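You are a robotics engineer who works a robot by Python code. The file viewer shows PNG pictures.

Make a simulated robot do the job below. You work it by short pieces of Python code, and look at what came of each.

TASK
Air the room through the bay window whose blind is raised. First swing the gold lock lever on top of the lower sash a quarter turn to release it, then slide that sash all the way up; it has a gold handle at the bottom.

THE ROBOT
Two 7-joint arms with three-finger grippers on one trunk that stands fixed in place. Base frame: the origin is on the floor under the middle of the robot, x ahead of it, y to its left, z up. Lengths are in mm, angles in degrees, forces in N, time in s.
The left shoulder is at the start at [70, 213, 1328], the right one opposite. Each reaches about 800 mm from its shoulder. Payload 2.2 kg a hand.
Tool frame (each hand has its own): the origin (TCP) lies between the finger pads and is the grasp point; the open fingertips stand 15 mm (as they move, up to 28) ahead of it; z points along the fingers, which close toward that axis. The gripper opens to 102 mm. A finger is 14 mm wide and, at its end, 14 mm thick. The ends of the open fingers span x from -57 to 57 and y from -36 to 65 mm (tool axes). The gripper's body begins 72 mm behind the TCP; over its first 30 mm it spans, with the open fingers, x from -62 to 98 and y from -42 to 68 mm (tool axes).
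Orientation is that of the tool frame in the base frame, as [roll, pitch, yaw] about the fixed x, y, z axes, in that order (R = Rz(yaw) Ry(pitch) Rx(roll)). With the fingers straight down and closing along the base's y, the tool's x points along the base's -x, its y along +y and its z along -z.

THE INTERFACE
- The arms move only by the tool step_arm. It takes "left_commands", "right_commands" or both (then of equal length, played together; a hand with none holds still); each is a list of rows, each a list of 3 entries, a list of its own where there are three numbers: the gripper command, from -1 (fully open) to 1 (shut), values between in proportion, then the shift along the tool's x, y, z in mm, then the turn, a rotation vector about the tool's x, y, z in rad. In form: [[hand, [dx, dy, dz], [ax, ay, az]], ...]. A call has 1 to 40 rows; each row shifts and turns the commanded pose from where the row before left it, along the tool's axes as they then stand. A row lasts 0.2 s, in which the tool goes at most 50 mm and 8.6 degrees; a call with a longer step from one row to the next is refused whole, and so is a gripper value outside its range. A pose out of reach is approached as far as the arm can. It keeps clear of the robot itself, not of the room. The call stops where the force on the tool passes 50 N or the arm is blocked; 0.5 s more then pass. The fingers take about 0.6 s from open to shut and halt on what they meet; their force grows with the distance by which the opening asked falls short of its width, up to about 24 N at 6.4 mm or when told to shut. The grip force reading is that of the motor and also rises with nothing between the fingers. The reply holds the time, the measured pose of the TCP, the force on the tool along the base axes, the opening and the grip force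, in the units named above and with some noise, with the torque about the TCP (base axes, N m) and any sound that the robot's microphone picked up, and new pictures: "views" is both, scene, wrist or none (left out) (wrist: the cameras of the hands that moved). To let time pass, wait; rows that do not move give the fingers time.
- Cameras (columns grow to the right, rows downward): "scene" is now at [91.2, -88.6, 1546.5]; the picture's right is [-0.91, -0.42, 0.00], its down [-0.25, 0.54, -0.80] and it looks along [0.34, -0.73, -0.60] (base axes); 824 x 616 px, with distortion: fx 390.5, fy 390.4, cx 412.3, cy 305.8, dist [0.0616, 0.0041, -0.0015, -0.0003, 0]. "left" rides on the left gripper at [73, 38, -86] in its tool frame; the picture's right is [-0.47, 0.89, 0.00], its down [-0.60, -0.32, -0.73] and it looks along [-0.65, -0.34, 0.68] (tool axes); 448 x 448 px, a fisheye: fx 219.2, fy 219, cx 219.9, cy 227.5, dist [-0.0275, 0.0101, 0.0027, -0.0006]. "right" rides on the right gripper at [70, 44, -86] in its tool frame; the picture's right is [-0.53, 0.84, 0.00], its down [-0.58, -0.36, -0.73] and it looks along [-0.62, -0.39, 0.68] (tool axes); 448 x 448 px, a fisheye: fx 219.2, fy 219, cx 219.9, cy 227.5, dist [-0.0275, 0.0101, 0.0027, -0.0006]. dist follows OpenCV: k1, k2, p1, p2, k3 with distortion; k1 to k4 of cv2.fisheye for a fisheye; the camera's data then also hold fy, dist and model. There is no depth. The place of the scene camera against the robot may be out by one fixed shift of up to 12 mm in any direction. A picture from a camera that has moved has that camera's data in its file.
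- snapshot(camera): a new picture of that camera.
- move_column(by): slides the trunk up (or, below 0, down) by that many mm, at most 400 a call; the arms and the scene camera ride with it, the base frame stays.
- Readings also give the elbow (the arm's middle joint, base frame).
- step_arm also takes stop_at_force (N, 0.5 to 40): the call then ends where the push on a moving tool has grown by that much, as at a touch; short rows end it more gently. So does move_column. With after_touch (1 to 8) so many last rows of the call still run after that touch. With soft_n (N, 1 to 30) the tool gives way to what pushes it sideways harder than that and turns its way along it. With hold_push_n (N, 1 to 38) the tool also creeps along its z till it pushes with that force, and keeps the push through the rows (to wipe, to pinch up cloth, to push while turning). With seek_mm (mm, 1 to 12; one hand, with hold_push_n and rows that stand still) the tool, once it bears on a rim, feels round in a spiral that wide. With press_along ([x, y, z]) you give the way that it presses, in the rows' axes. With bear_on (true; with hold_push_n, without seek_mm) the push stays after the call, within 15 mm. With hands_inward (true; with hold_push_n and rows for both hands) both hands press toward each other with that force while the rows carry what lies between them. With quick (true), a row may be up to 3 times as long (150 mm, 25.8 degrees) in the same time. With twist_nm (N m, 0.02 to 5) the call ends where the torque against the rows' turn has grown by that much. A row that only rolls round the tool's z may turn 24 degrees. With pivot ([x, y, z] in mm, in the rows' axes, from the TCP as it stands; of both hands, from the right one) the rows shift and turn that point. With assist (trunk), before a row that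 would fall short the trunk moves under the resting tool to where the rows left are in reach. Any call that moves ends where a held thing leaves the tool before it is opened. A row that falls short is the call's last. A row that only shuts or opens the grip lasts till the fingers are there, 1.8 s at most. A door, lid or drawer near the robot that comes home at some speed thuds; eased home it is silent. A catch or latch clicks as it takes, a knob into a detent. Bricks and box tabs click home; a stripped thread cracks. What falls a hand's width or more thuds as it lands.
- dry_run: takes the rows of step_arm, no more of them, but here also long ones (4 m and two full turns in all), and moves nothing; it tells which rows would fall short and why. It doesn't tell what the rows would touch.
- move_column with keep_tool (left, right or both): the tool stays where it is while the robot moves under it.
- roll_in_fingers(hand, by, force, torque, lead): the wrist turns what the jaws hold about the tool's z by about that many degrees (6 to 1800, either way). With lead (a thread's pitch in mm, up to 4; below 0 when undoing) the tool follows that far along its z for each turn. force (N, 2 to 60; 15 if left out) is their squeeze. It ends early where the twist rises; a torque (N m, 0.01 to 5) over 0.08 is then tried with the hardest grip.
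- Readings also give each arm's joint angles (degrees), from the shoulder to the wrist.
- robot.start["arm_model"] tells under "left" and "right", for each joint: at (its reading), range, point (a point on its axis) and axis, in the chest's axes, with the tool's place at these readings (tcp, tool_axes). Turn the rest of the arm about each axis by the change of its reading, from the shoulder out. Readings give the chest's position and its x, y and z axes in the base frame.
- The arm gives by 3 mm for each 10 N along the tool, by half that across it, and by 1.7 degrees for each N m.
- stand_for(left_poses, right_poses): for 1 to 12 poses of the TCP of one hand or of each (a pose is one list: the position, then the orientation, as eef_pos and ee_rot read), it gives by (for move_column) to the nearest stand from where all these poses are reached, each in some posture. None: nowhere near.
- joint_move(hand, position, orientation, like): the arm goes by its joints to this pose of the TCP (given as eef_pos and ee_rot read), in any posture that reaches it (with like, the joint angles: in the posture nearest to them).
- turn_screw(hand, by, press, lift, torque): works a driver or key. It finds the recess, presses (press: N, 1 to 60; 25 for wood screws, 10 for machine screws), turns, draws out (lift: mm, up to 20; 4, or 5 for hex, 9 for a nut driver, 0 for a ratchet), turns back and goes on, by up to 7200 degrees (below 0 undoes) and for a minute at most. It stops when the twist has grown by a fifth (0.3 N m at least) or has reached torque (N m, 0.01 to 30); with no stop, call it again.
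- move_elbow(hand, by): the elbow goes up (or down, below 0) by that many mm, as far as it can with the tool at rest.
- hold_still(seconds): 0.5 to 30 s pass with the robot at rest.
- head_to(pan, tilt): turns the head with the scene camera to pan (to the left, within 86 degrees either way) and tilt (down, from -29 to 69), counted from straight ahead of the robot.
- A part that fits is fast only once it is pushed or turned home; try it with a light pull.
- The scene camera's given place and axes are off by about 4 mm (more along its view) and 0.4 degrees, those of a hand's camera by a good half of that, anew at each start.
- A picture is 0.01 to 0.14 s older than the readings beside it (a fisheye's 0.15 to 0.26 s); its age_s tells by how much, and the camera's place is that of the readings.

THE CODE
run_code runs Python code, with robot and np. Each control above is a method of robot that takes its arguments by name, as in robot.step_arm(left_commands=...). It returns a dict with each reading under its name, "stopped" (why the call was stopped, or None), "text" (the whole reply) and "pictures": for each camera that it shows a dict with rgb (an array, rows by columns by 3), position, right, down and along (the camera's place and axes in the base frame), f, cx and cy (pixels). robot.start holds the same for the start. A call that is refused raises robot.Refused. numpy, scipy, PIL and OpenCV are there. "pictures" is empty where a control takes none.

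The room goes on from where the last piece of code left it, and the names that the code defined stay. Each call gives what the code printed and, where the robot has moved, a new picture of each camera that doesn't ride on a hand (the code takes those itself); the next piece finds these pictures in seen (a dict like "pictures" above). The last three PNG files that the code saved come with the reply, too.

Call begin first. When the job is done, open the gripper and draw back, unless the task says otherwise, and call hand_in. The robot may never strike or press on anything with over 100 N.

Request:
begin()

```text
The code runs in /workdir/runs/start0.
time: 0.0
left_eef_pos: [344.4, -59.7, 1455.4]
left_ee_rot: [180.0, 0.0, 179.9]
left_force: [0.1, -0.1, -0.9]
left_wrist_torque: [0.0, -0.04, 0.01]
left_width: 100.1
left_grasp_force: 0.0
left_joint angles: [132.1, -1.1, -75.4, 66.8, 127.3, -115.2, 82.1]
left_elbow: [288.8, 180.9, 1536.1]
right_eef_pos: [212.0, -277.8, 1494.4]
right_ee_rot: [180.0, 0.1, -180.0]
right_force: [1.4, 0.0, -1.1]
right_wrist_torque: [-0.01, -0.02, 0.01]
right_width: 99.5
right_grasp_force: 0.0
right_joint angles: [22.8, 142.7, 24.5, 101.6, -22.5, 115.2, -150.5]
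right_elbow: [-2.9, -391.2, 1567.0]
trunk travel left (down, up): [-866.0, 74.0]
chest position: [-0.7, -0.5, 1327.9]
chest axes: [[1.0, -0.0004, 0.0], [0.0004, 1.0, 0.0], [0.0, 0.0, 1.0]]
head pan, tilt: [-65.0, 36.8]
at 0 s; pictures: scene
```

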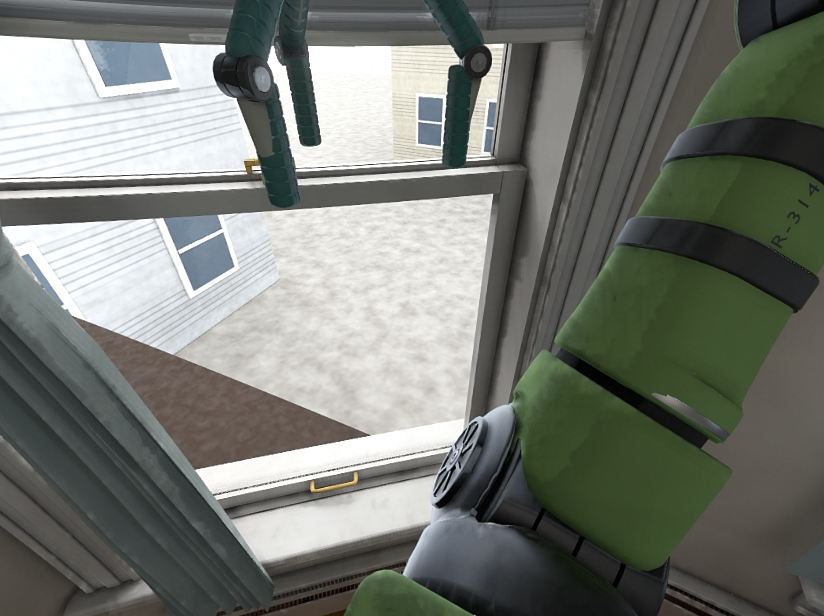

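```python
import json
from PIL import Image
def show(d, pre=''):
    for k,v in d.items():
        if k=='pictures':
            for c,p in v.items():
                print(c, {kk:(vv if kk!='rgb' else vv.shape) for kk,vv in p.items()})
        elif k!='text': print(k, v)
show(robot.start)
for c in ['left','right']:
    r=robot.snapshot(camera=c)
    show(r)
    Image.fromarray(r['pictures'][c]['rgb']).resize((896,896)).save(f'{c}.png')
```

```text
stopped None
time 0.0
left_eef_pos [344.4, -59.7, 1455.4]
left_ee_rot [180.0, 0.0, 179.9]
left_force [0.1, -0.1, -0.9]
left_wrist_torque [0.0, -0.04, 0.01]
left_width 100.1
left_grasp_force 0.0
left_joint angles [132.1, -1.1, -75.4, 66.8, 127.3, -115.2, 82.1]
left_elbow [288.8, 180.9, 1536.1]
right_eef_pos [212.0, -277.8, 1494.4]
right_ee_rot [180.0, 0.1, -180.0]
right_force [1.4, 0.0, -1.1]
right_wrist_torque [-0.01, -0.02, 0.01]
right_width 99.5
right_grasp_force 0.0
right_joint angles [22.8, 142.7, 24.5, 101.6, -22.5, 115.2, -150.5]
right_elbow [-2.9, -391.2, 1567.0]
trunk travel left (down, up) [-866.0, 74.0]
chest position [-0.7, -0.5, 1327.9]
chest axes [[1.0, -0.0004, 0.0], [0.0004, 1.0, 0.0], [0.0, 0.0, 1.0]]
head pan, tilt [-65.0, 36.8]
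scene {'position': array([  91.2,  -88.6, 1546.5]), 'right': array([-0.9067, -0.4219,  0.    ]), 'down': array([-0.2525,  0.5426, -0.8011]), 'along': array([ 0.338 , -0.7264, -0.5985]), 'f': 390.5, 'cx': 412.3, 'cy': 305.8, 'fy': 390.4, 'dist': array([ 0.0616,  0.0041, -0.0015, -0.0003,  0.    ]), 'model': 'radial', 'age_s': 0.11, 'rgb': (616, 824, 3)}
right {'position': array([ 143.5, -232.6, 1580.3]), 'right': array([ 5.354e-01,  8.446e-01, -1.000e-04]), 'down': array([ 0.5772, -0.3658,  0.7301]), 'along': array([ 0.6166, -0.3909, -0.6834]), 'f': 219.2, 'cx': 219.9, 'cy': 227.5, 'fy': 219.0, 'dist': array([-0.0275,  0.0101,  0.0027, -0.0006]), 'model': 'fisheye', 'age_s': 0.225, 'rgb': (448, 448, 3)}
left {'position': array([ 271.8,  -21.5, 1540.9]), 'right': array([ 0.4672,  0.8842, -0.0009]), 'down': array([ 0.6037, -0.3183,  0.7309]), 'along': array([ 0.6459, -0.342 , -0.6825]), 'f': 219.2, 'cx': 219.9, 'cy': 227.5, 'fy': 219.0, 'dist': array([-0.0275,  0.0101,  0.0027, -0.0006]), 'model': 'fisheye', 'age_s': 0.179, 'rgb': (448, 448, 3)}
arm_model {'left': {'at': [132.13, -1.11, -75.39, 66.77, 127.25, -115.17, 82.12], 'range': [[-66.0, 170.0], [-23.0, 147.0], [-147.0, 147.0], [2.0, 144.0], [-164.0, 164.0], [-115.0, 115.0], [-172.0, 172.0]], 'point': [[70.0, 146.2, 0.0], [70.0, 213.3, 0.0], [137.1, 211.5, 60.7], [288.4, 179.6, 207.3], [321.1, 110.2, 260.9], [344.6, -59.6, 341.3], [344.6, -59.5, 286.3]], 'axis': [[0.0, -1.0, 0.0], [-0.6708, 0.0, 0.7416], [-0.7415, 0.0194, -0.6707], [0.6455, -0.2521, -0.7209], [-0.1242, 0.8967, -0.4248], [-0.9906, -0.1369, 0.0006], [0.0006, -0.0004, 1.0]], 'slides': [False, False, False, False, False, False, False], 'tcp': [344.5, -59.5, 127.8], 'tool_axes': [[-1.0, 0.0002, 0.0006], [0.0002, 1.0, 0.0004], [-0.0006, 0.0004, -1.0]]}, 'right':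 {'at': [22.85, 142.7, 24.55, 101.64, -22.51, 115.16, -150.46], 'range': [[-66.0, 170.0], [-23.0, 147.0], [-147.0, 147.0], [2.0, 144.0], [-164.0, 164.0], [-115.0, 115.0], [-172.0, 172.0]], 'point': [[70.0, -146.2, 0.0], [70.0, -213.3, 0.0], [42.1, -268.1, 66.3], [-1.9, -386.6, 237.9], [63.9, -362.0, 299.8], [213.0, -277.5, 380.3], [213.0, -277.5, 325.3]], 'axis': [[0.0, -1.0, 0.0], [-0.9215, 0.0, -0.3883], [-0.3089, -0.606, 0.7331], [-0.5968, 0.7236, 0.3466], [0.7876, 0.446, 0.4252], [-0.4928, 0.8702, 0.0001], [-0.0001, 0.0001, -1.0]], 'slides': [False, False, False, False, False, False, False], 'tcp': [213.0, -277.5, 166.8], 'tool_axes': [[-1.0, 0.0003, 0.0001], [0.0003, 1.0, 0.0001], [-0.0001, 0.0001, -1.0]]}}
stopped None
taken 
left {'position': array([ 271.8,  -21.5, 1540.9]), 'right': array([ 0.4672,  0.8842, -0.0009]), 'down': array([ 0.6037, -0.3183,  0.7309]), 'along': array([ 0.6459, -0.342 , -0.6825]), 'f': 219.2, 'cx': 219.9, 'cy': 227.5, 'fy': 219.0, 'dist': array([-0.0275,  0.0101,  0.0027, -0.0006]), 'model': 'fisheye', 'age_s': 0.179, 'rgb': (448, 448, 3)}
stopped None
taken 
right {'position': array([ 143.5, -232.6, 1580.3]), 'right': array([ 5.354e-01,  8.446e-01, -1.000e-04]), 'down': array([ 0.5772, -0.3658,  0.7301]), 'along': array([ 0.6166, -0.3909, -0.6834]), 'f': 219.2, 'cx': 219.9, 'cy': 227.5, 'fy': 219.0, 'dist': array([-0.0275,  0.0101,  0.0027, -0.0006]), 'model': 'fisheye', 'age_s': 0.225, 'rgb': (448, 448, 3)}
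at 0 s; pictures: left.png, right.png
```

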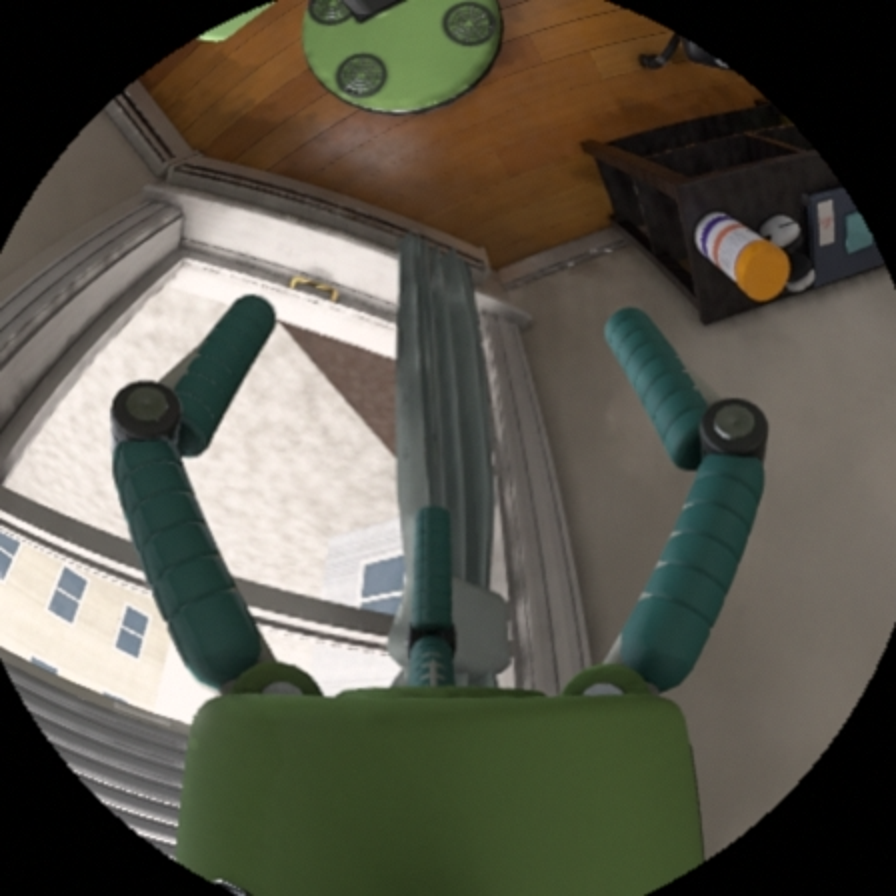

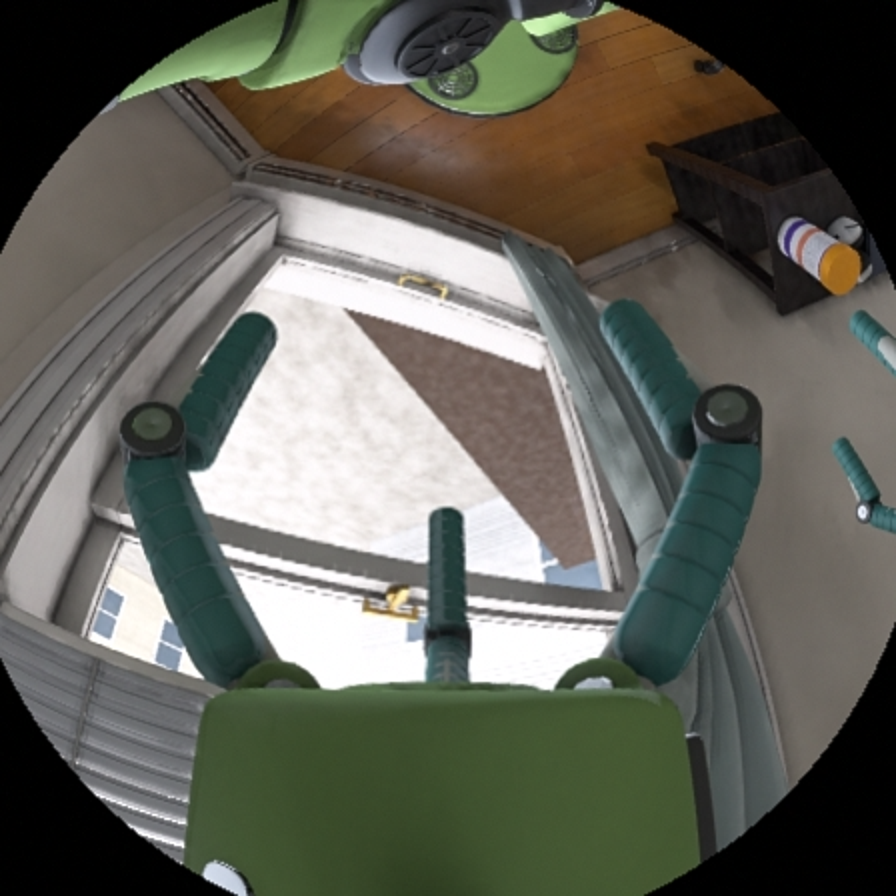

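```python
import cv2
from scipy.spatial.transform import Rotation as Rot
np.set_printoptions(precision=3, suppress=True, linewidth=150)
def Kof(p): return np.array([[p['f'],0,p['cx']],[0,p.get('fy',p['f']),p['cy']],[0,0,1.]])
def Rcam(p): return np.stack([p['right'],p['down'],p['along']],1)
def ray(p,uv):
    pt=np.array(uv,float).reshape(1,1,2)
    if p['model']=='fisheye':
        x=(uv[0]-p['cx'])/p['f']; y=(uv[1]-p['cy'])/p['fy']; td=np.hypot(x,y); t=td; k=p['dist']
        for i in range(30):
            t=td/(1+k[0]*t**2+k[1]*t**4+k[2]*t**6+k[3]*t**8)
        d=np.array([np.sin(t)*x/td,np.sin(t)*y/td,np.cos(t)])
    else:
        n=cv2.undistortPoints(pt,Kof(p),np.array(p['dist'])).ravel()
        d=np.array([n[0],n[1],1.])
    d=Rcam(p)@d
    return np.array(p['position'],float), d/np.linalg.norm(d)
def proj(p,X):
    X=np.atleast_2d(np.array(X,float))
    c=(X-p['position'])@Rcam(p)
    if p['model']=='fisheye':
        r=np.hypot(c[:,0],c[:,1]); t=np.arctan2(r,c[:,2]); k=p['dist']
        td=t*(1+k[0]*t**2+k[1]*t**4+k[2]*t**6+k[3]*t**8)
        return np.stack([p['cx']+p['f']*td*c[:,0]/r,p['cy']+p['fy']*td*c[:,1]/r],1)
    return cv2.projectPoints(c,np.zeros(3),np.zeros(3),Kof(p),np.array(p['dist']))[0].reshape(-1,2)
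def tri(*obs):
    A=np.zeros((3,3));b=np.zeros(3);rs=[]
    for p,uv in obs:
        o,d=ray(p,uv);M=np.eye(3)-np.outer(d,d);A+=M;b+=M@o;rs.append((o,M))
    X=np.linalg.solve(A,b)
    return X,[round(float(np.linalg.norm(M@(X-o))),1) for o,M in rs]
def onplane(p,uv,n,c):
    o,d=ray(p,uv); n=np.array(n,float); return o+d*(c-n@o)/(n@d)
def crop(p,box,s,name,grid=0):
    im=Image.fromarray(p['rgb']).crop(box); im=im.resize((im.width*s,im.height*s),Image.BICUBIC); im.save(name)
P={'s0':robot.start['pictures']['scene'],'r0':robot.start['pictures']['right'],'l0':robot.start['pictures']['left']}
print(tri((P['s0'],(334,487)),(P['r0'],(212,141)),(P['l0'],(158,142))))
print(tri((P['s0'],(254,168)),(P['r0'],(199,300))))
for i,(pan,tilt) in enumerate([(-65,0),(-86,5),(0,20)]):
    r=robot.head_to(pan=pan,tilt=tilt); P[f'h{i}']=r['pictures']['scene']; Image.fromarray(r['pictures']['scene']['rgb']).save(f'h{i}.png')
    print(r['stopped'], r['head pan, tilt'])
r=robot.head_to(pan=-86,tilt=40)
```

```text
(array([ 533.059, -527.918,  485.569]), [5.3, 3.8, 3.0])
(array([ 600.661, -583.21 , 1330.741]), [9.4, 9.4])
None [-65.0, 0.0]
None [-86.0, 5.0]
None [0.0, 20.0]
at 7 s; pictures: scene, h0.png, h1.png, h2.png
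```

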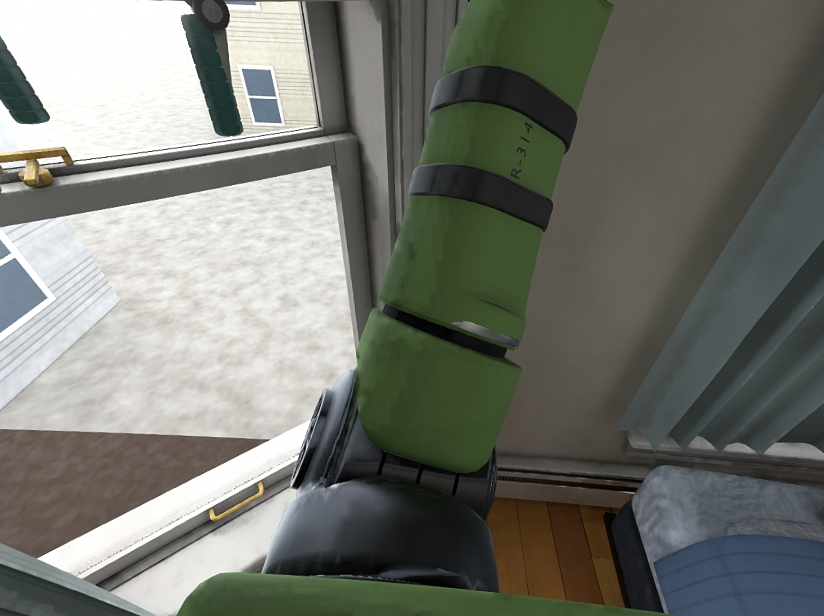

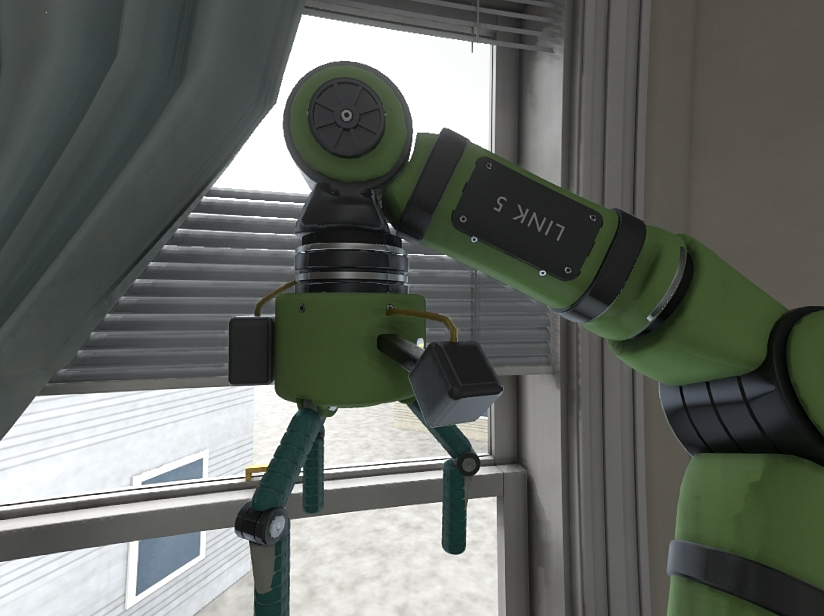

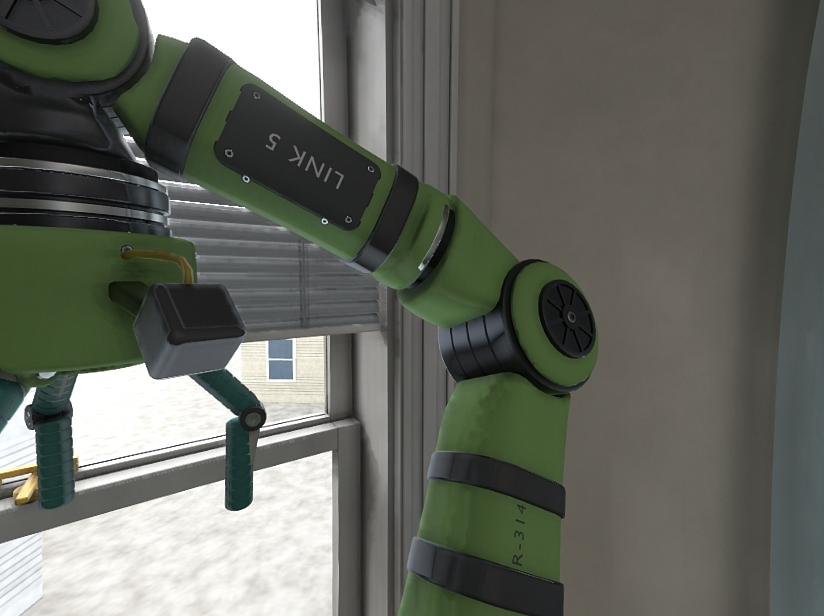

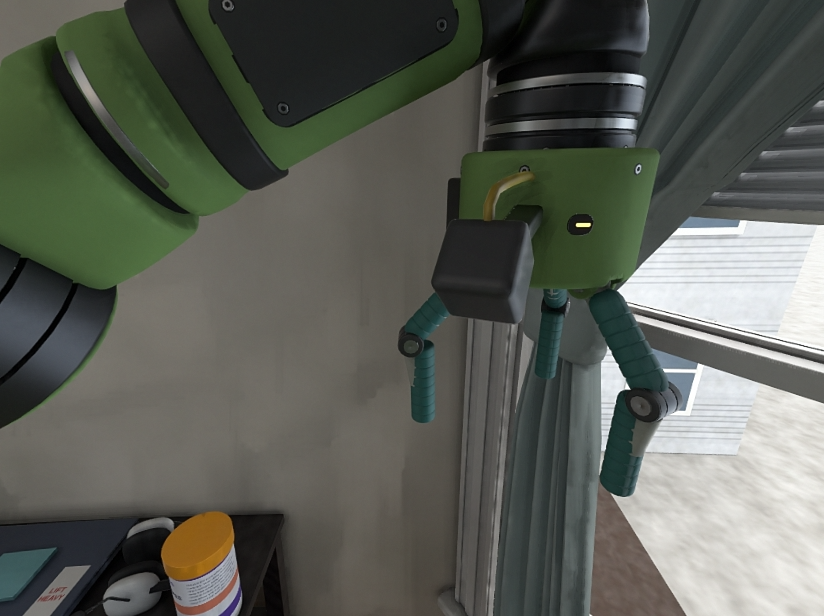

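```python
P['s1']=seen['scene']
crop(P['s1'],(0,120,120,220),8,'a.png')
crop(P['h1'],(0,430,120,530),8,'b.png')
crop(P['r0'],(160,270,240,330),12,'c.png')
for k in ['s1','h0','h1','h2']: print(k,P[k]['position'])
```

```text
s1 [  56.7  -95.  1541.2]
h0 [  93.6  -93.7 1613.3]
h1 [  57.4 -104.7 1604.2]
h2 [ 155.5    0.  1576.5]
at 7 s; pictures: a.png, b.png, c.png
```

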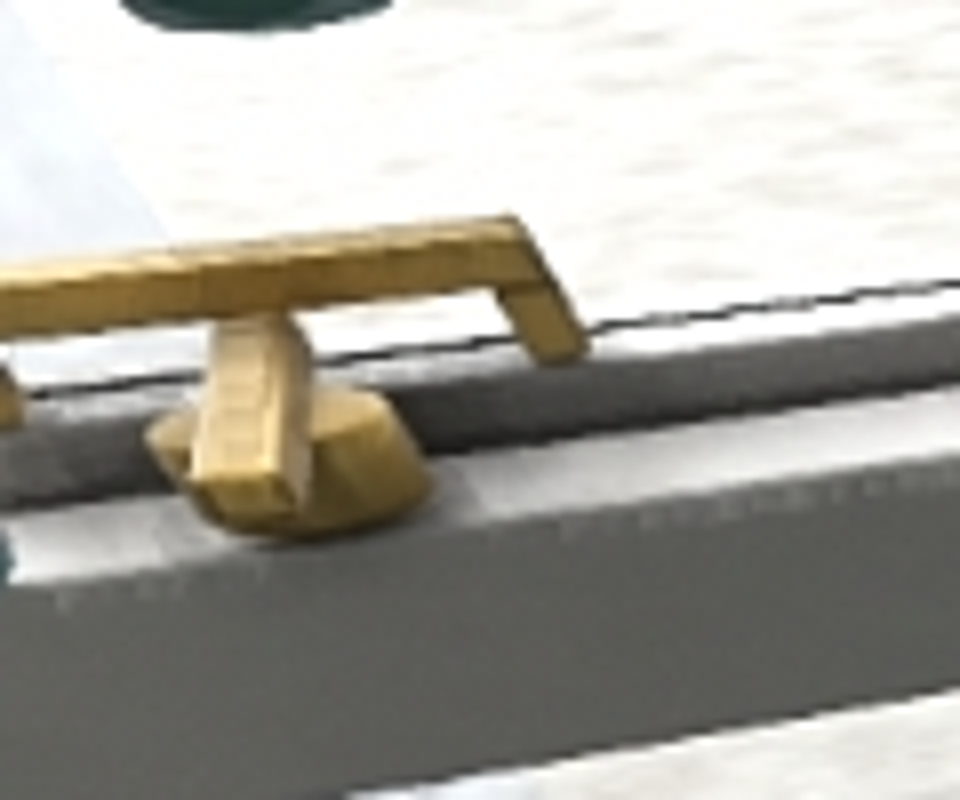

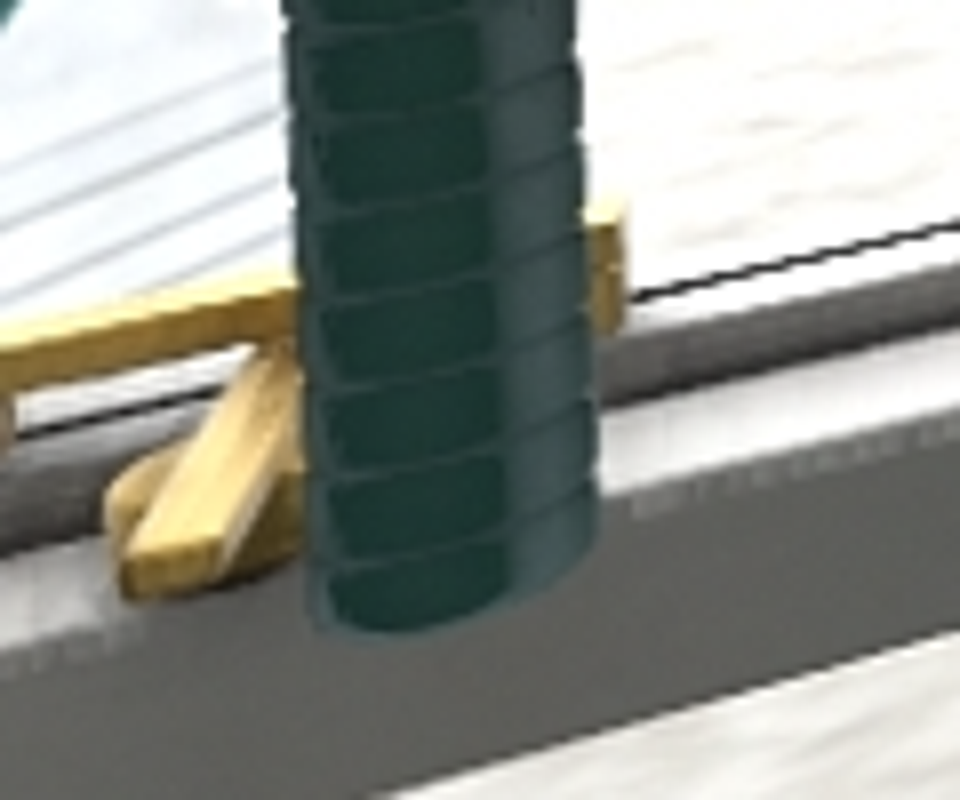

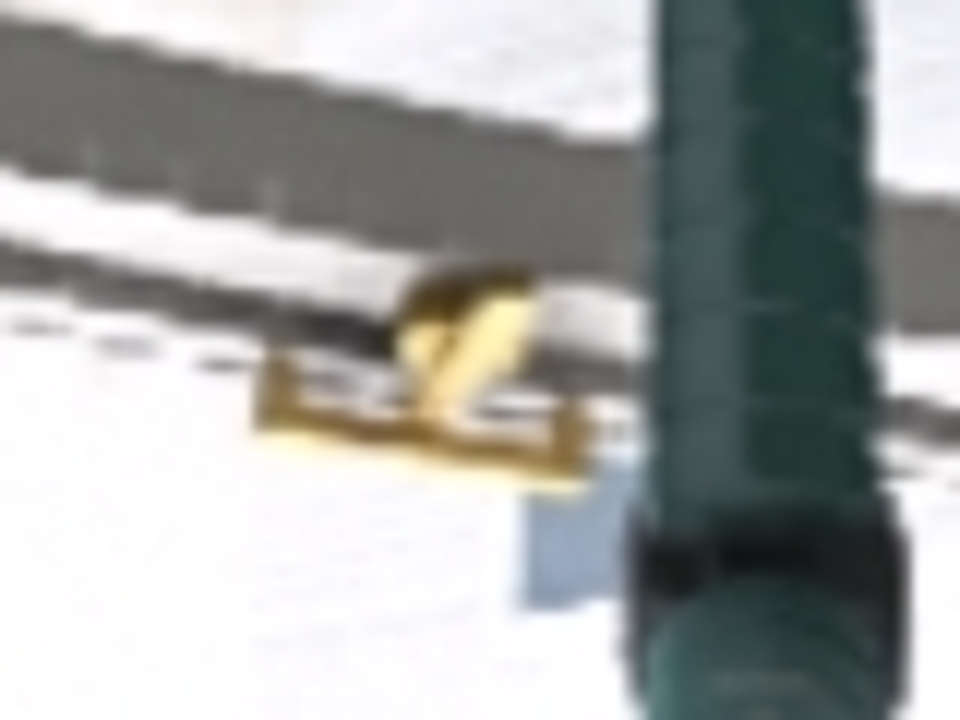

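```python
def hdir(p,a,b):
    n=np.cross(ray(p,a)[1],ray(p,b)[1]); d=np.cross(n,[0,0,1]); d/=np.linalg.norm(d); return d, np.degrees(np.arctan2(d[1],d[0]))
print(hdir(P['s0'],(5,226),(490,194)))
print(hdir(P['s0'],(215,497),(445,448)))
print(hdir(P['s1'],(0,227),(332,165)))
print('keeper corner',tri((P['s1'],(63.8,146.9)),(P['r0'],(181.3,306)),(P['h1'],(78,455))))
print('lever tip',tri((P['s1'],(29.5,179.3)),(P['h1'],(21,499)),(P['r0'],(202.5,294.5))))
print('glass corner',tri((P['s0'],(492,194)),(P['s1'],(332,165)),(P['h0'],(497,497)),(P['h1'],(332,451))))
print('blind corner',tri((P['s0'],(585,41)),(P['h0'],(553,373)),(P['h1'],(380,330))))
crop(P['s0'],(280,440,400,520),8,'a.png')
crop(P['h0'],(0,0,600,500),2,'b.png')
crop(P['s0'],(400,0,700,300),3,'c.png')
```

```text
(array([ 0.802,  0.597, -0.   ]), np.float64(36.67750848436967))
(array([ 0.794,  0.608, -0.   ]), np.float64(37.48104026058683))
(array([ 0.802,  0.597, -0.   ]), np.float64(36.66419900396487))
keeper corner (array([ 566.491, -627.681, 1346.065]), [1.0, 1.2, 2.0])
lever tip (array([ 551.526, -543.731, 1335.244]), [0.8, 1.9, 1.2])
glass corner (array([ 251.346, -783.66 , 1279.945]), [2.5, 3.3, 0.8, 0.7])
blind corner (array([ 153.754, -740.765, 1507.86 ]), [2.4, 0.8, 2.0])
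at 7 s; pictures: a.png, b.png, c.png
```

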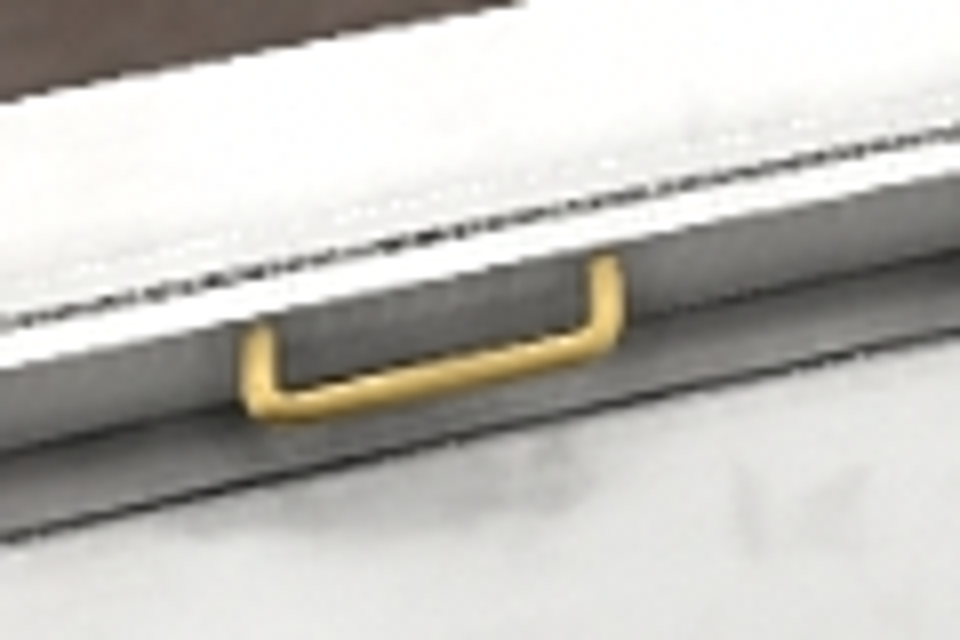

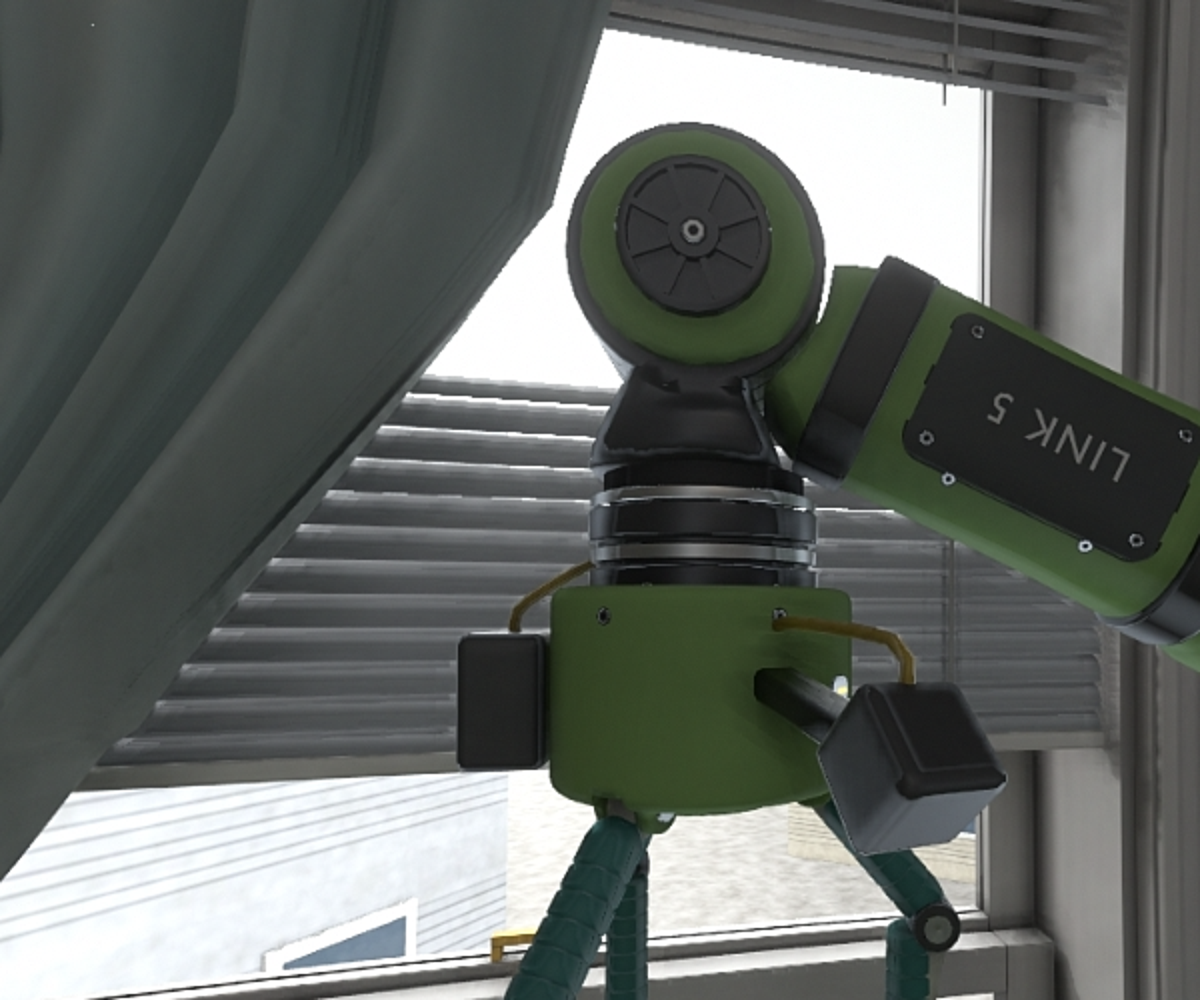

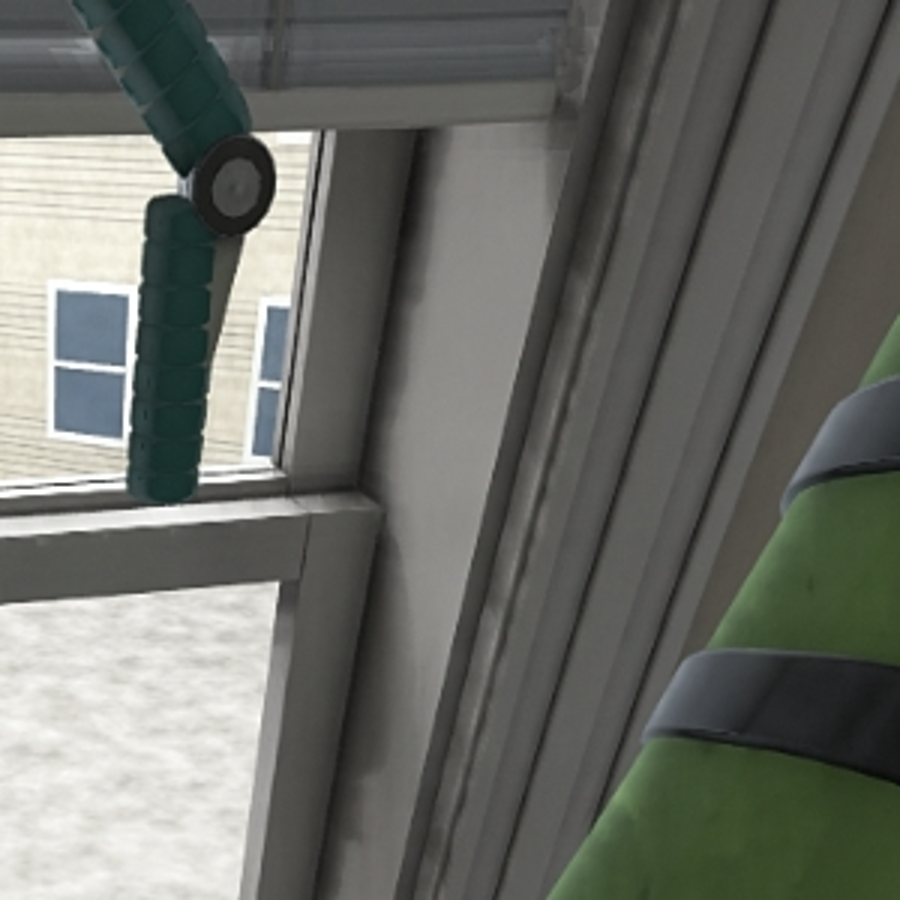

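```python
from scipy.optimize import least_squares
AM=robot.start['arm_model']
ang=np.radians(36.8)
U=np.array([np.cos(ang),np.sin(ang),0]); N=np.array([np.sin(ang),-np.cos(ang),0]); Z=np.array([0,0,1.])
def W(u,n,z): return u*U+n*N+z*Z
def toW(X): X=np.array(X,float); return np.array([X@U,X@N,X@Z])
def fk(q,side='right',chest=(-0.7,-0.5,1327.9)):
    m=AM[side]; R=np.eye(3); t=np.zeros(3); pts=[]
    for i in range(7):
        p=np.array(m['point'][i]); a=np.array(m['axis'][i]); a/=np.linalg.norm(a)
        pts.append(R@p+t+chest)
        Ri=Rot.from_rotvec(a*np.radians(q[i]-m['at'][i])).as_matrix()
        t=R@(p-Ri@p)+t; R=R@Ri
    return R@np.array(m['tcp'])+t+chest, R@np.array(m['tool_axes']).T, pts
def ori(tilt,yaw=0,roll=0):
    # z along N, tilted down by tilt, yawed to the left (towards +U) by yaw; roll=0: tool x up
    h=N*np.cos(np.radians(yaw))+U*np.sin(np.radians(yaw))
    z=h*np.cos(np.radians(tilt))-Z*np.sin(np.radians(tilt))
    x=h*np.sin(np.radians(tilt))+Z*np.cos(np.radians(tilt))
    y=np.cross(z,x)
    return np.stack([x,y,z],1)@Rot.from_euler('z',roll,degrees=True).as_matrix()
def eul(R): return Rot.from_matrix(R).as_euler('xyz',degrees=True)
def ik(p,R,q0,side='right',chest=(-0.7,-0.5,1327.9),w=0.02):
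    rg=np.array(AM[side]['range'])
    def f(q):
        pp,RR,_=fk(q,side,chest)
        return np.r_[pp-p,200*Rot.from_matrix(RR@R.T).as_rotvec(),w*(q-q0)]
    s=least_squares(f,np.clip(q0,rg[:,0]+1,rg[:,1]-1),bounds=(rg[:,0],rg[:,1]))
    return s.x,np.linalg.norm(s.fun[:6])
qn=np.array(robot.start['right_joint angles'])
print(fk(qn)[0], fk(qn)[2][3])
for roll in [-32,90,-90,148]:
  for q0 in [qn,np.array([20,40,0,90,0,0,0.]),np.array([20,90,0,90,0,0,-100.])]:
    q,e=ik(W(116,680,1370),ori(20,10,roll),q0)
    print(roll,q.round(),round(e,1),toW(fk(q)[2][3]).round())
```

```text
[ 212.409 -278.203 1494.636] [  -2.377 -387.118 1565.854]
-32 [ -33.  147.  -13.  134. -164.   95. -172.] 248.2 [ -46.  445. 1521.]
-32 [ -3. 147.  -7. 122.  51. -53. -95.] 0.0 [-138.  372. 1577.]
-32 [  -2.  136.   -0.  122.   50.  -61. -104.] 0.0 [-167.  403. 1544.]
90 [  -3.  129.    5.  122. -131.   67. -167.] 0.0 [-182.  422. 1518.]
90 [ -7. 117.  15. 122.  46. -77.   4.] 0.0 [-196.  451. 1468.]
90 [  46.   46.   -1.  122.    5. -109.  -58.] 0.0 [ -64.  489. 1204.]
-90 [ -15.  109.   29.  122. -137.   83.   -3.] 0.0 [-198.  469. 1430.]
-90 [ 63. -10.  35. 122. -39. -88.  62.] 0.0 [ 174.  349. 1215.]
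-90 [  -3.  147.   -7.  122.   51.  -53. -153.] 0.0 [-138.  372. 1577.]
148 [  -5.  120.   13.  122. -133.   75. -116.] 0.0 [-194.  445. 1479.]
148 [-11. 112.  23. 122.  44. -81.  58.] 0.0 [-198.  463. 1444.]
148 [  52.   14.   17.  122.  -23. -104.  -35.] 0.0 [  74.  425. 1169.]
at 7 s; pictures: none, as the robot has not moved
```

```python
for n in [550,600,650]:
    print(n,[toW(onplane(P['h0'],uv,N,n)).round() for uv in [(0,440),(40,395),(200,195),(275,102),(303,10)]])
    print('  low',[toW(onplane(P['s0'],uv,N,n)).round() for uv in [(0,228),(100,345),(200,475),(272,580)]])
print('curtain bottom corner',toW(tri((P['s0'],(273,590)),(P['r0'],(252,118)),(P['l0'],(200,119)))[0]))
print('tieback',tri((P['h2'],(604,352)),(P['l0'],(196,316)),(P['r0'],(319,277)))[1],toW(tri((P['h2'],(604,352)),(P['l0'],(196,316)),(P['r0'],(319,277)))[0]))
print('sill corner',tri((P['l0'],(73,95)),(P['r0'],(117,93))), toW(tri((P['l0'],(73,95)),(P['r0'],(117,93)))[0]))
for n in [778]:
    print([toW(onplane(P['s0'],uv,N,n)).round() for uv in [(527,168),(492,194),(215,497),(445,451),(334,471),(334,485),(312,481),(355,472)]])
print('handle',[toW(tri((P['s0'],a),(P['r0'],b))[0]).round() for a,b in [((312.5,491.5),(223,143.5)),((356.5,482),(200.5,137.5))]])
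crop(P['r0'],(110,70,290,190),6,'a.png')
crop(P['s0'],(150,400,480,616),3,'b.png')
```

```text
550 [array([ 288.,  550., 1499.]), array([ 263.,  550., 1535.]), array([ 140.,  550., 1720.]), array([  71.,  550., 1816.]), array([  42.,  550., 1908.])]
  low [array([ 322.,  550., 1372.]), array([ 308.,  550., 1222.]), array([286., 550., 930.]), array([260., 550., 487.])]
600 [array([ 321.,  600., 1485.]), array([ 292.,  600., 1526.]), array([ 155.,  600., 1733.]), array([  77.,  600., 1841.]), array([  45.,  600., 1943.])]
  low [array([ 358.,  600., 1352.]), array([ 342.,  600., 1184.]), array([318., 600., 858.]), array([288., 600., 362.])]
650 [array([ 353.,  650., 1471.]), array([ 321.,  650., 1516.]), array([ 169.,  650., 1745.]), array([  83.,  650., 1865.]), array([  48.,  650., 1978.])]
  low [array([ 393.,  650., 1331.]), array([ 376.,  650., 1146.]), array([349., 650., 785.]), array([316., 650., 237.])]
curtain bottom corner [270.274 559.098 418.135]
tieback [19.4, 28.1, 12.8] [ 338.303  571.307 1364.152]
sill corner (array([  -2.884, -780.413,  451.663]), [0.4, 0.4]) [-469.795  623.174  451.663]
[array([-325.,  778., 1322.]), array([-265.,  778., 1280.]), array([424., 778., 490.]), array([-218.,  778.,  487.]), array([111., 778., 496.]), array([119., 778., 425.]), array([175., 778., 469.]), array([ 54., 778., 470.])]
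handle [array([174., 746., 470.]), array([ 52., 778., 416.])]
at 7 s; pictures: a.png, b.png
```

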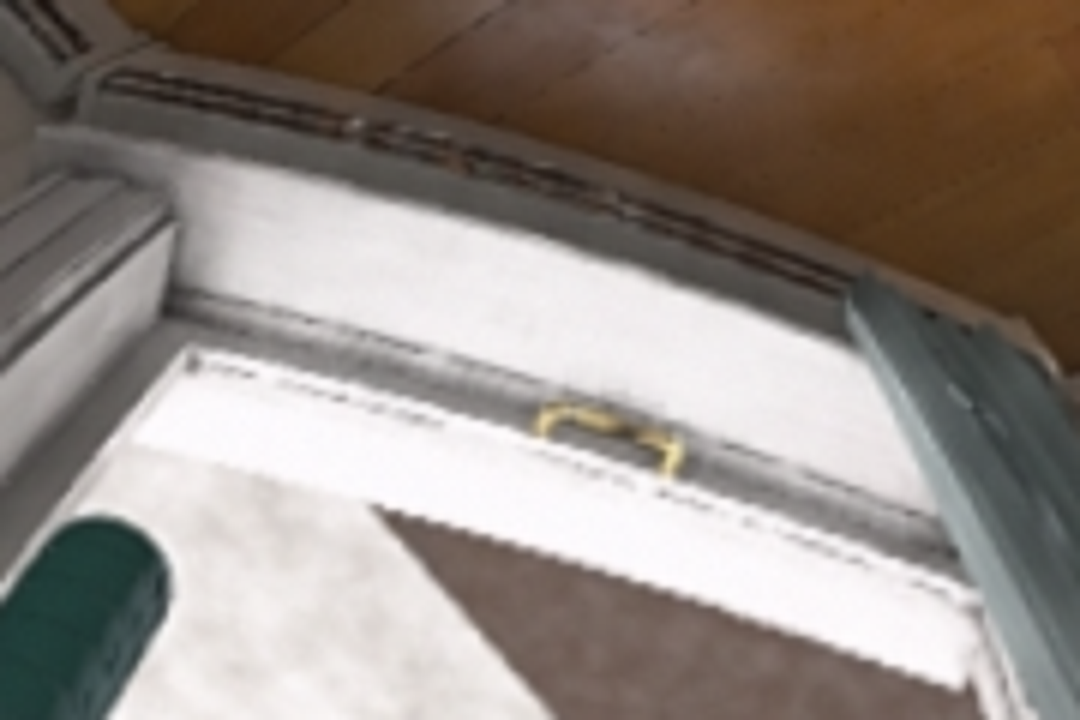

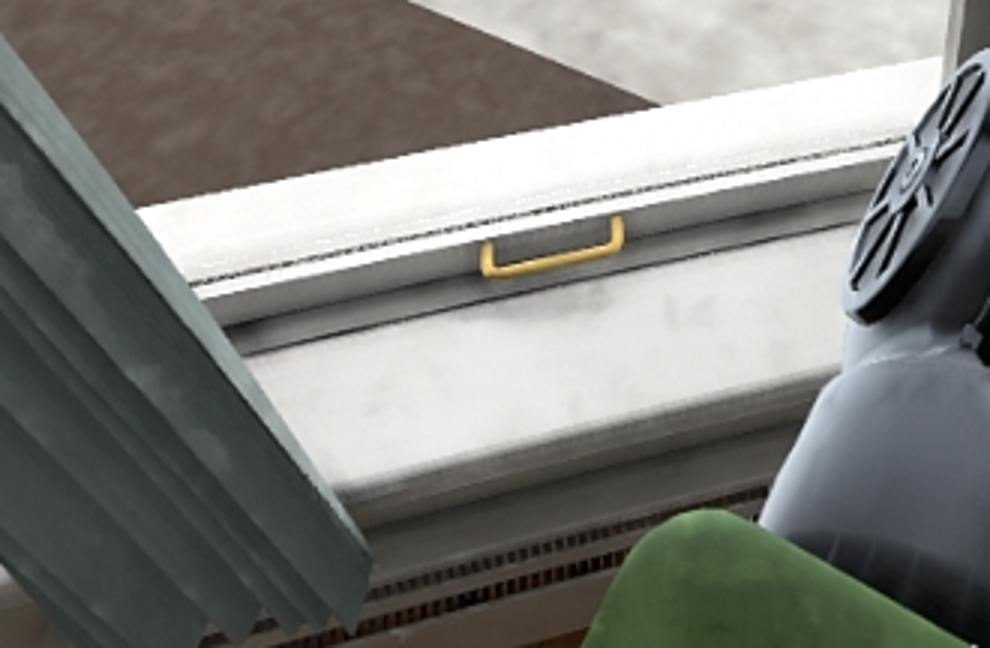

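```python
def pathchk(qa,qb,side='right',chest=(-0.7,-0.5,1327.9),n=7):
    for s in np.linspace(0,1,n):
        p,R,pts=fk(qa+(qb-qa)*s,side,chest)
        print(round(s,2),'tcp',toW(p).round(),'wrist',toW(pts[5]).round(),'elb',toW(pts[3]).round(), pts[3].round())
pv=W(100,620,1400); Rv=ori(25,10,-32)
for q0 in [np.array([0,135,0,122,50,-60,-100.]),np.array([0,120,10,122,0,-60,-60.]),np.array([40,60,0,122,0,-100,-160.])]:
    q,e=ik(pv,Rv,q0); print(q.round(),e)
q,e=ik(pv,Rv,np.array([0,135,0,122,50,-60,-100.]))
pathchk(qn,q)
```

```text
[   9.  140.    2.  129.   68.  -64. -112.] 0.005566719280443771
[   9.  134.    6.  129.   66.  -70. -115.] 0.020960416014828804
[  83.   73.  -43.  129.   41. -115. -147.] 0.07766688781695735
0.0 tcp [   3.  350. 1495.] wrist [   4.  350. 1708.] elb [-234.  309. 1566.] [  -2. -387. 1566.]
0.17 tcp [ 113.  319. 1489.] wrist [  25.  372. 1676.] elb [-227.  317. 1567.] [   8. -390. 1567.]
0.33 tcp [ 203.  316. 1522.] wrist [  42.  390. 1641.] elb [-220.  326. 1567.] [  19. -393. 1567.]
0.5 tcp [ 260.  372. 1559.] wrist [  55.  406. 1604.] elb [-214.  335. 1567.] [  30. -396. 1567.]
0.67 tcp [ 268.  476. 1553.] wrist [  63.  418. 1566.] elb [-207.  343. 1566.] [  40. -399. 1566.]
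0.83 tcp [ 212.  577. 1490.] wrist [  67.  425. 1528.] elb [-201.  352. 1564.] [  50. -402. 1564.]
1.0 tcp [ 100.  620. 1400.] wrist [  66.  429. 1490.] elb [-195.  360. 1563.] [  60. -405. 1563.]
at 7 s; pictures: none, as the robot has not moved
```

```python
S={'last':robot.start}
def pose(side='right',r=None):
    r=r or S['last']
    return np.array(r[f'{side}_eef_pos']), Rot.from_euler('xyz',r[f'{side}_ee_rot'],degrees=True).as_matrix()
def rows_to(p0,R0,p1,R1,g,step=30,dstep=6,n=None):
    rv=Rot.from_matrix(R0.T@R1).as_rotvec()
    n=n or int(max(1,np.ceil(np.linalg.norm(p1-p0)/step),np.ceil(np.degrees(np.linalg.norm(rv))/dstep)))
    rows=[];R=R0
    for i in range(n):
        rows.append([g,(R.T@(p1-p0)/n).tolist(),(rv/n).tolist()]); R=R@Rot.from_rotvec(rv/n).as_matrix()
    return rows
def rep(r,side='right'):
    if f'{side}_eef_pos' in r: S['last']=r
    p,R=pose(side,r); F=np.array(r[f'{side}_force'])
    print('t',r['time'],'stopped:',r['stopped'],'| W',toW(p).round(1),'F(u,n,z)',toW(F).round(1),'T',toW(r[f'{side}_wrist_torque']).round(2),'w',r[f'{side}_width'],'gf',r[f'{side}_grasp_force'])
    print('   q',r[f'{side}_joint angles'],'elbowW',toW(r[f'{side}_elbow']).round(),'chest',r['chest position'])
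    known=('left_','right_','time','stopped','pictures','text','chest','head','trunk')
    for k,v in r.items():
        if not k.startswith(known): print('   ',k,v)
    return r
def go(p1,R1=None,g=-1,side='right',step=30,dstep=6,dry=False,extra=0,**kw):
    p0,R0=pose(side)
    if R1 is None: R1=R0
    rows=rows_to(p0,R0,np.array(p1,float),R1,g,step,dstep)+[[g,[0,0,0],[0,0,0]]]*extra
    if dry:
        r=robot.dry_run(**{f'{side}_commands':rows}); print(r['text']); return r
    return rep(robot.step_arm(**{f'{side}_commands':rows},**kw),side)
def snap(c,key,s=2,name=None):
    p=robot.snapshot(camera=c)['pictures'][c]; P[key]=p
    im=Image.fromarray(p['rgb']); im.resize((im.width*s,im.height*s),Image.BICUBIC).save(name or f'{key}.png'); return p
rep(robot.head_to(pan=-50,tilt=25))
go(W(60,590,1420),ori(30,10,148),dry=True)
p0,R0=pose(); q=qn.copy(); R1=ori(30,10,148); rv=Rot.from_matrix(R0.T@R1).as_rotvec()
for s in np.linspace(0,1,9):
    q,e=ik(p0+(W(60,590,1420)-p0)*s,R0@Rot.from_rotvec(rv*s).as_matrix(),q); print(q.round(),round(e,1),toW(fk(q)[2][3]).round())
```

```text
t 8.1 stopped: None | W [   3.3  349.4 1494.4] F(u,n,z) [ 0.2  0.1 -0.4] T [-0.02 -0.02 -0.01] w 99.5 gf 0.0
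   q [22.8, 142.7, 24.5, 101.6, -22.5, 115.2, -150.5] elbowW [-237.  312. 1567.] chest [-0.7, -0.6, 1327.9]
every row is in reach
[  23.  143.   24.  102.  -22.  115. -151.] 0.0 [-235.  308. 1566.]
[  24.  141.   24.  104.  -31.  111. -152.] 0.0 [-239.  312. 1561.]
[  24.  140.   22.  108.  -39.  105. -152.] 0.0 [-243.  317. 1556.]
[  25.  139.   21.  111.  -47.  100. -151.] 0.0 [-248.  322. 1550.]
[  26.  137.   18.  116.  -56.   94. -148.] 0.0 [-252.  328. 1543.]
[  26.  135.   15.  120.  -65.   89. -145.] 0.0 [-255.  335. 1537.]
[  26.  134.   12.  124.  -76.   84. -140.] 0.0 [-256.  343. 1531.]
[  25.  132.    8.  128.  -88.   79. -134.] 0.0 [-254.  353. 1526.]
[  23.  130.    5.  130. -102.   76. -127.] 0.0 [-249.  367. 1520.]
at 8 s; pictures: scene
```

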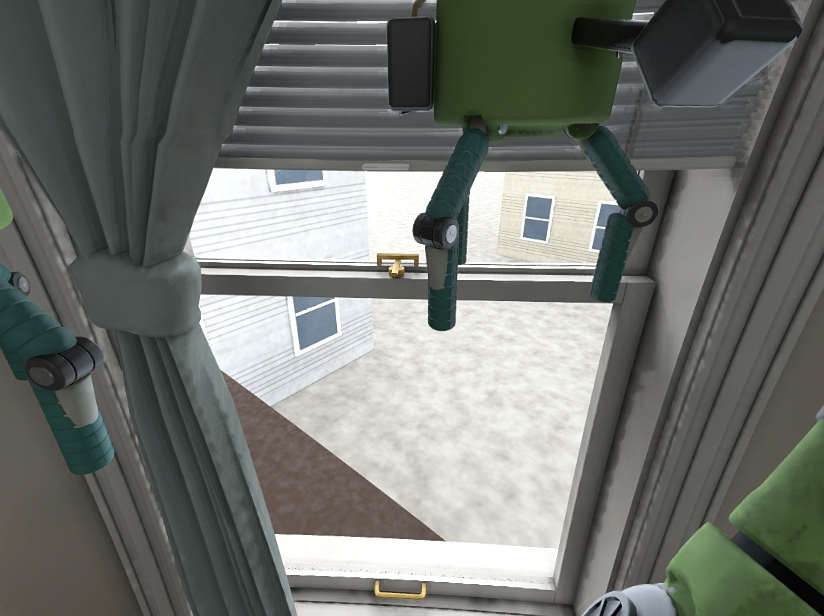

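```python
P['s2']=seen['scene']
crop(P['s2'],(360,240,440,300),12,'a.png')
go(W(60,590,1420),ori(30,10,148))
snap('right','r1')
```

```text
t 10.9 stopped: None | W [  61.   589.2 1419. ] F(u,n,z) [-0.7 -0.4  0.7] T [-0.04  0.01 -0.02] w 99.5 gf 0.0
   q [21.8, 125.8, 7.6, 130.2, -103.6, 80.4, -127.9] elbowW [-250.  382. 1504.] chest [-1.0, -0.7, 1327.6]
    right joints allow a turn about the tool's z of [310.0, -40.0]
at 11 s; pictures: scene, a.png, r1.png
```

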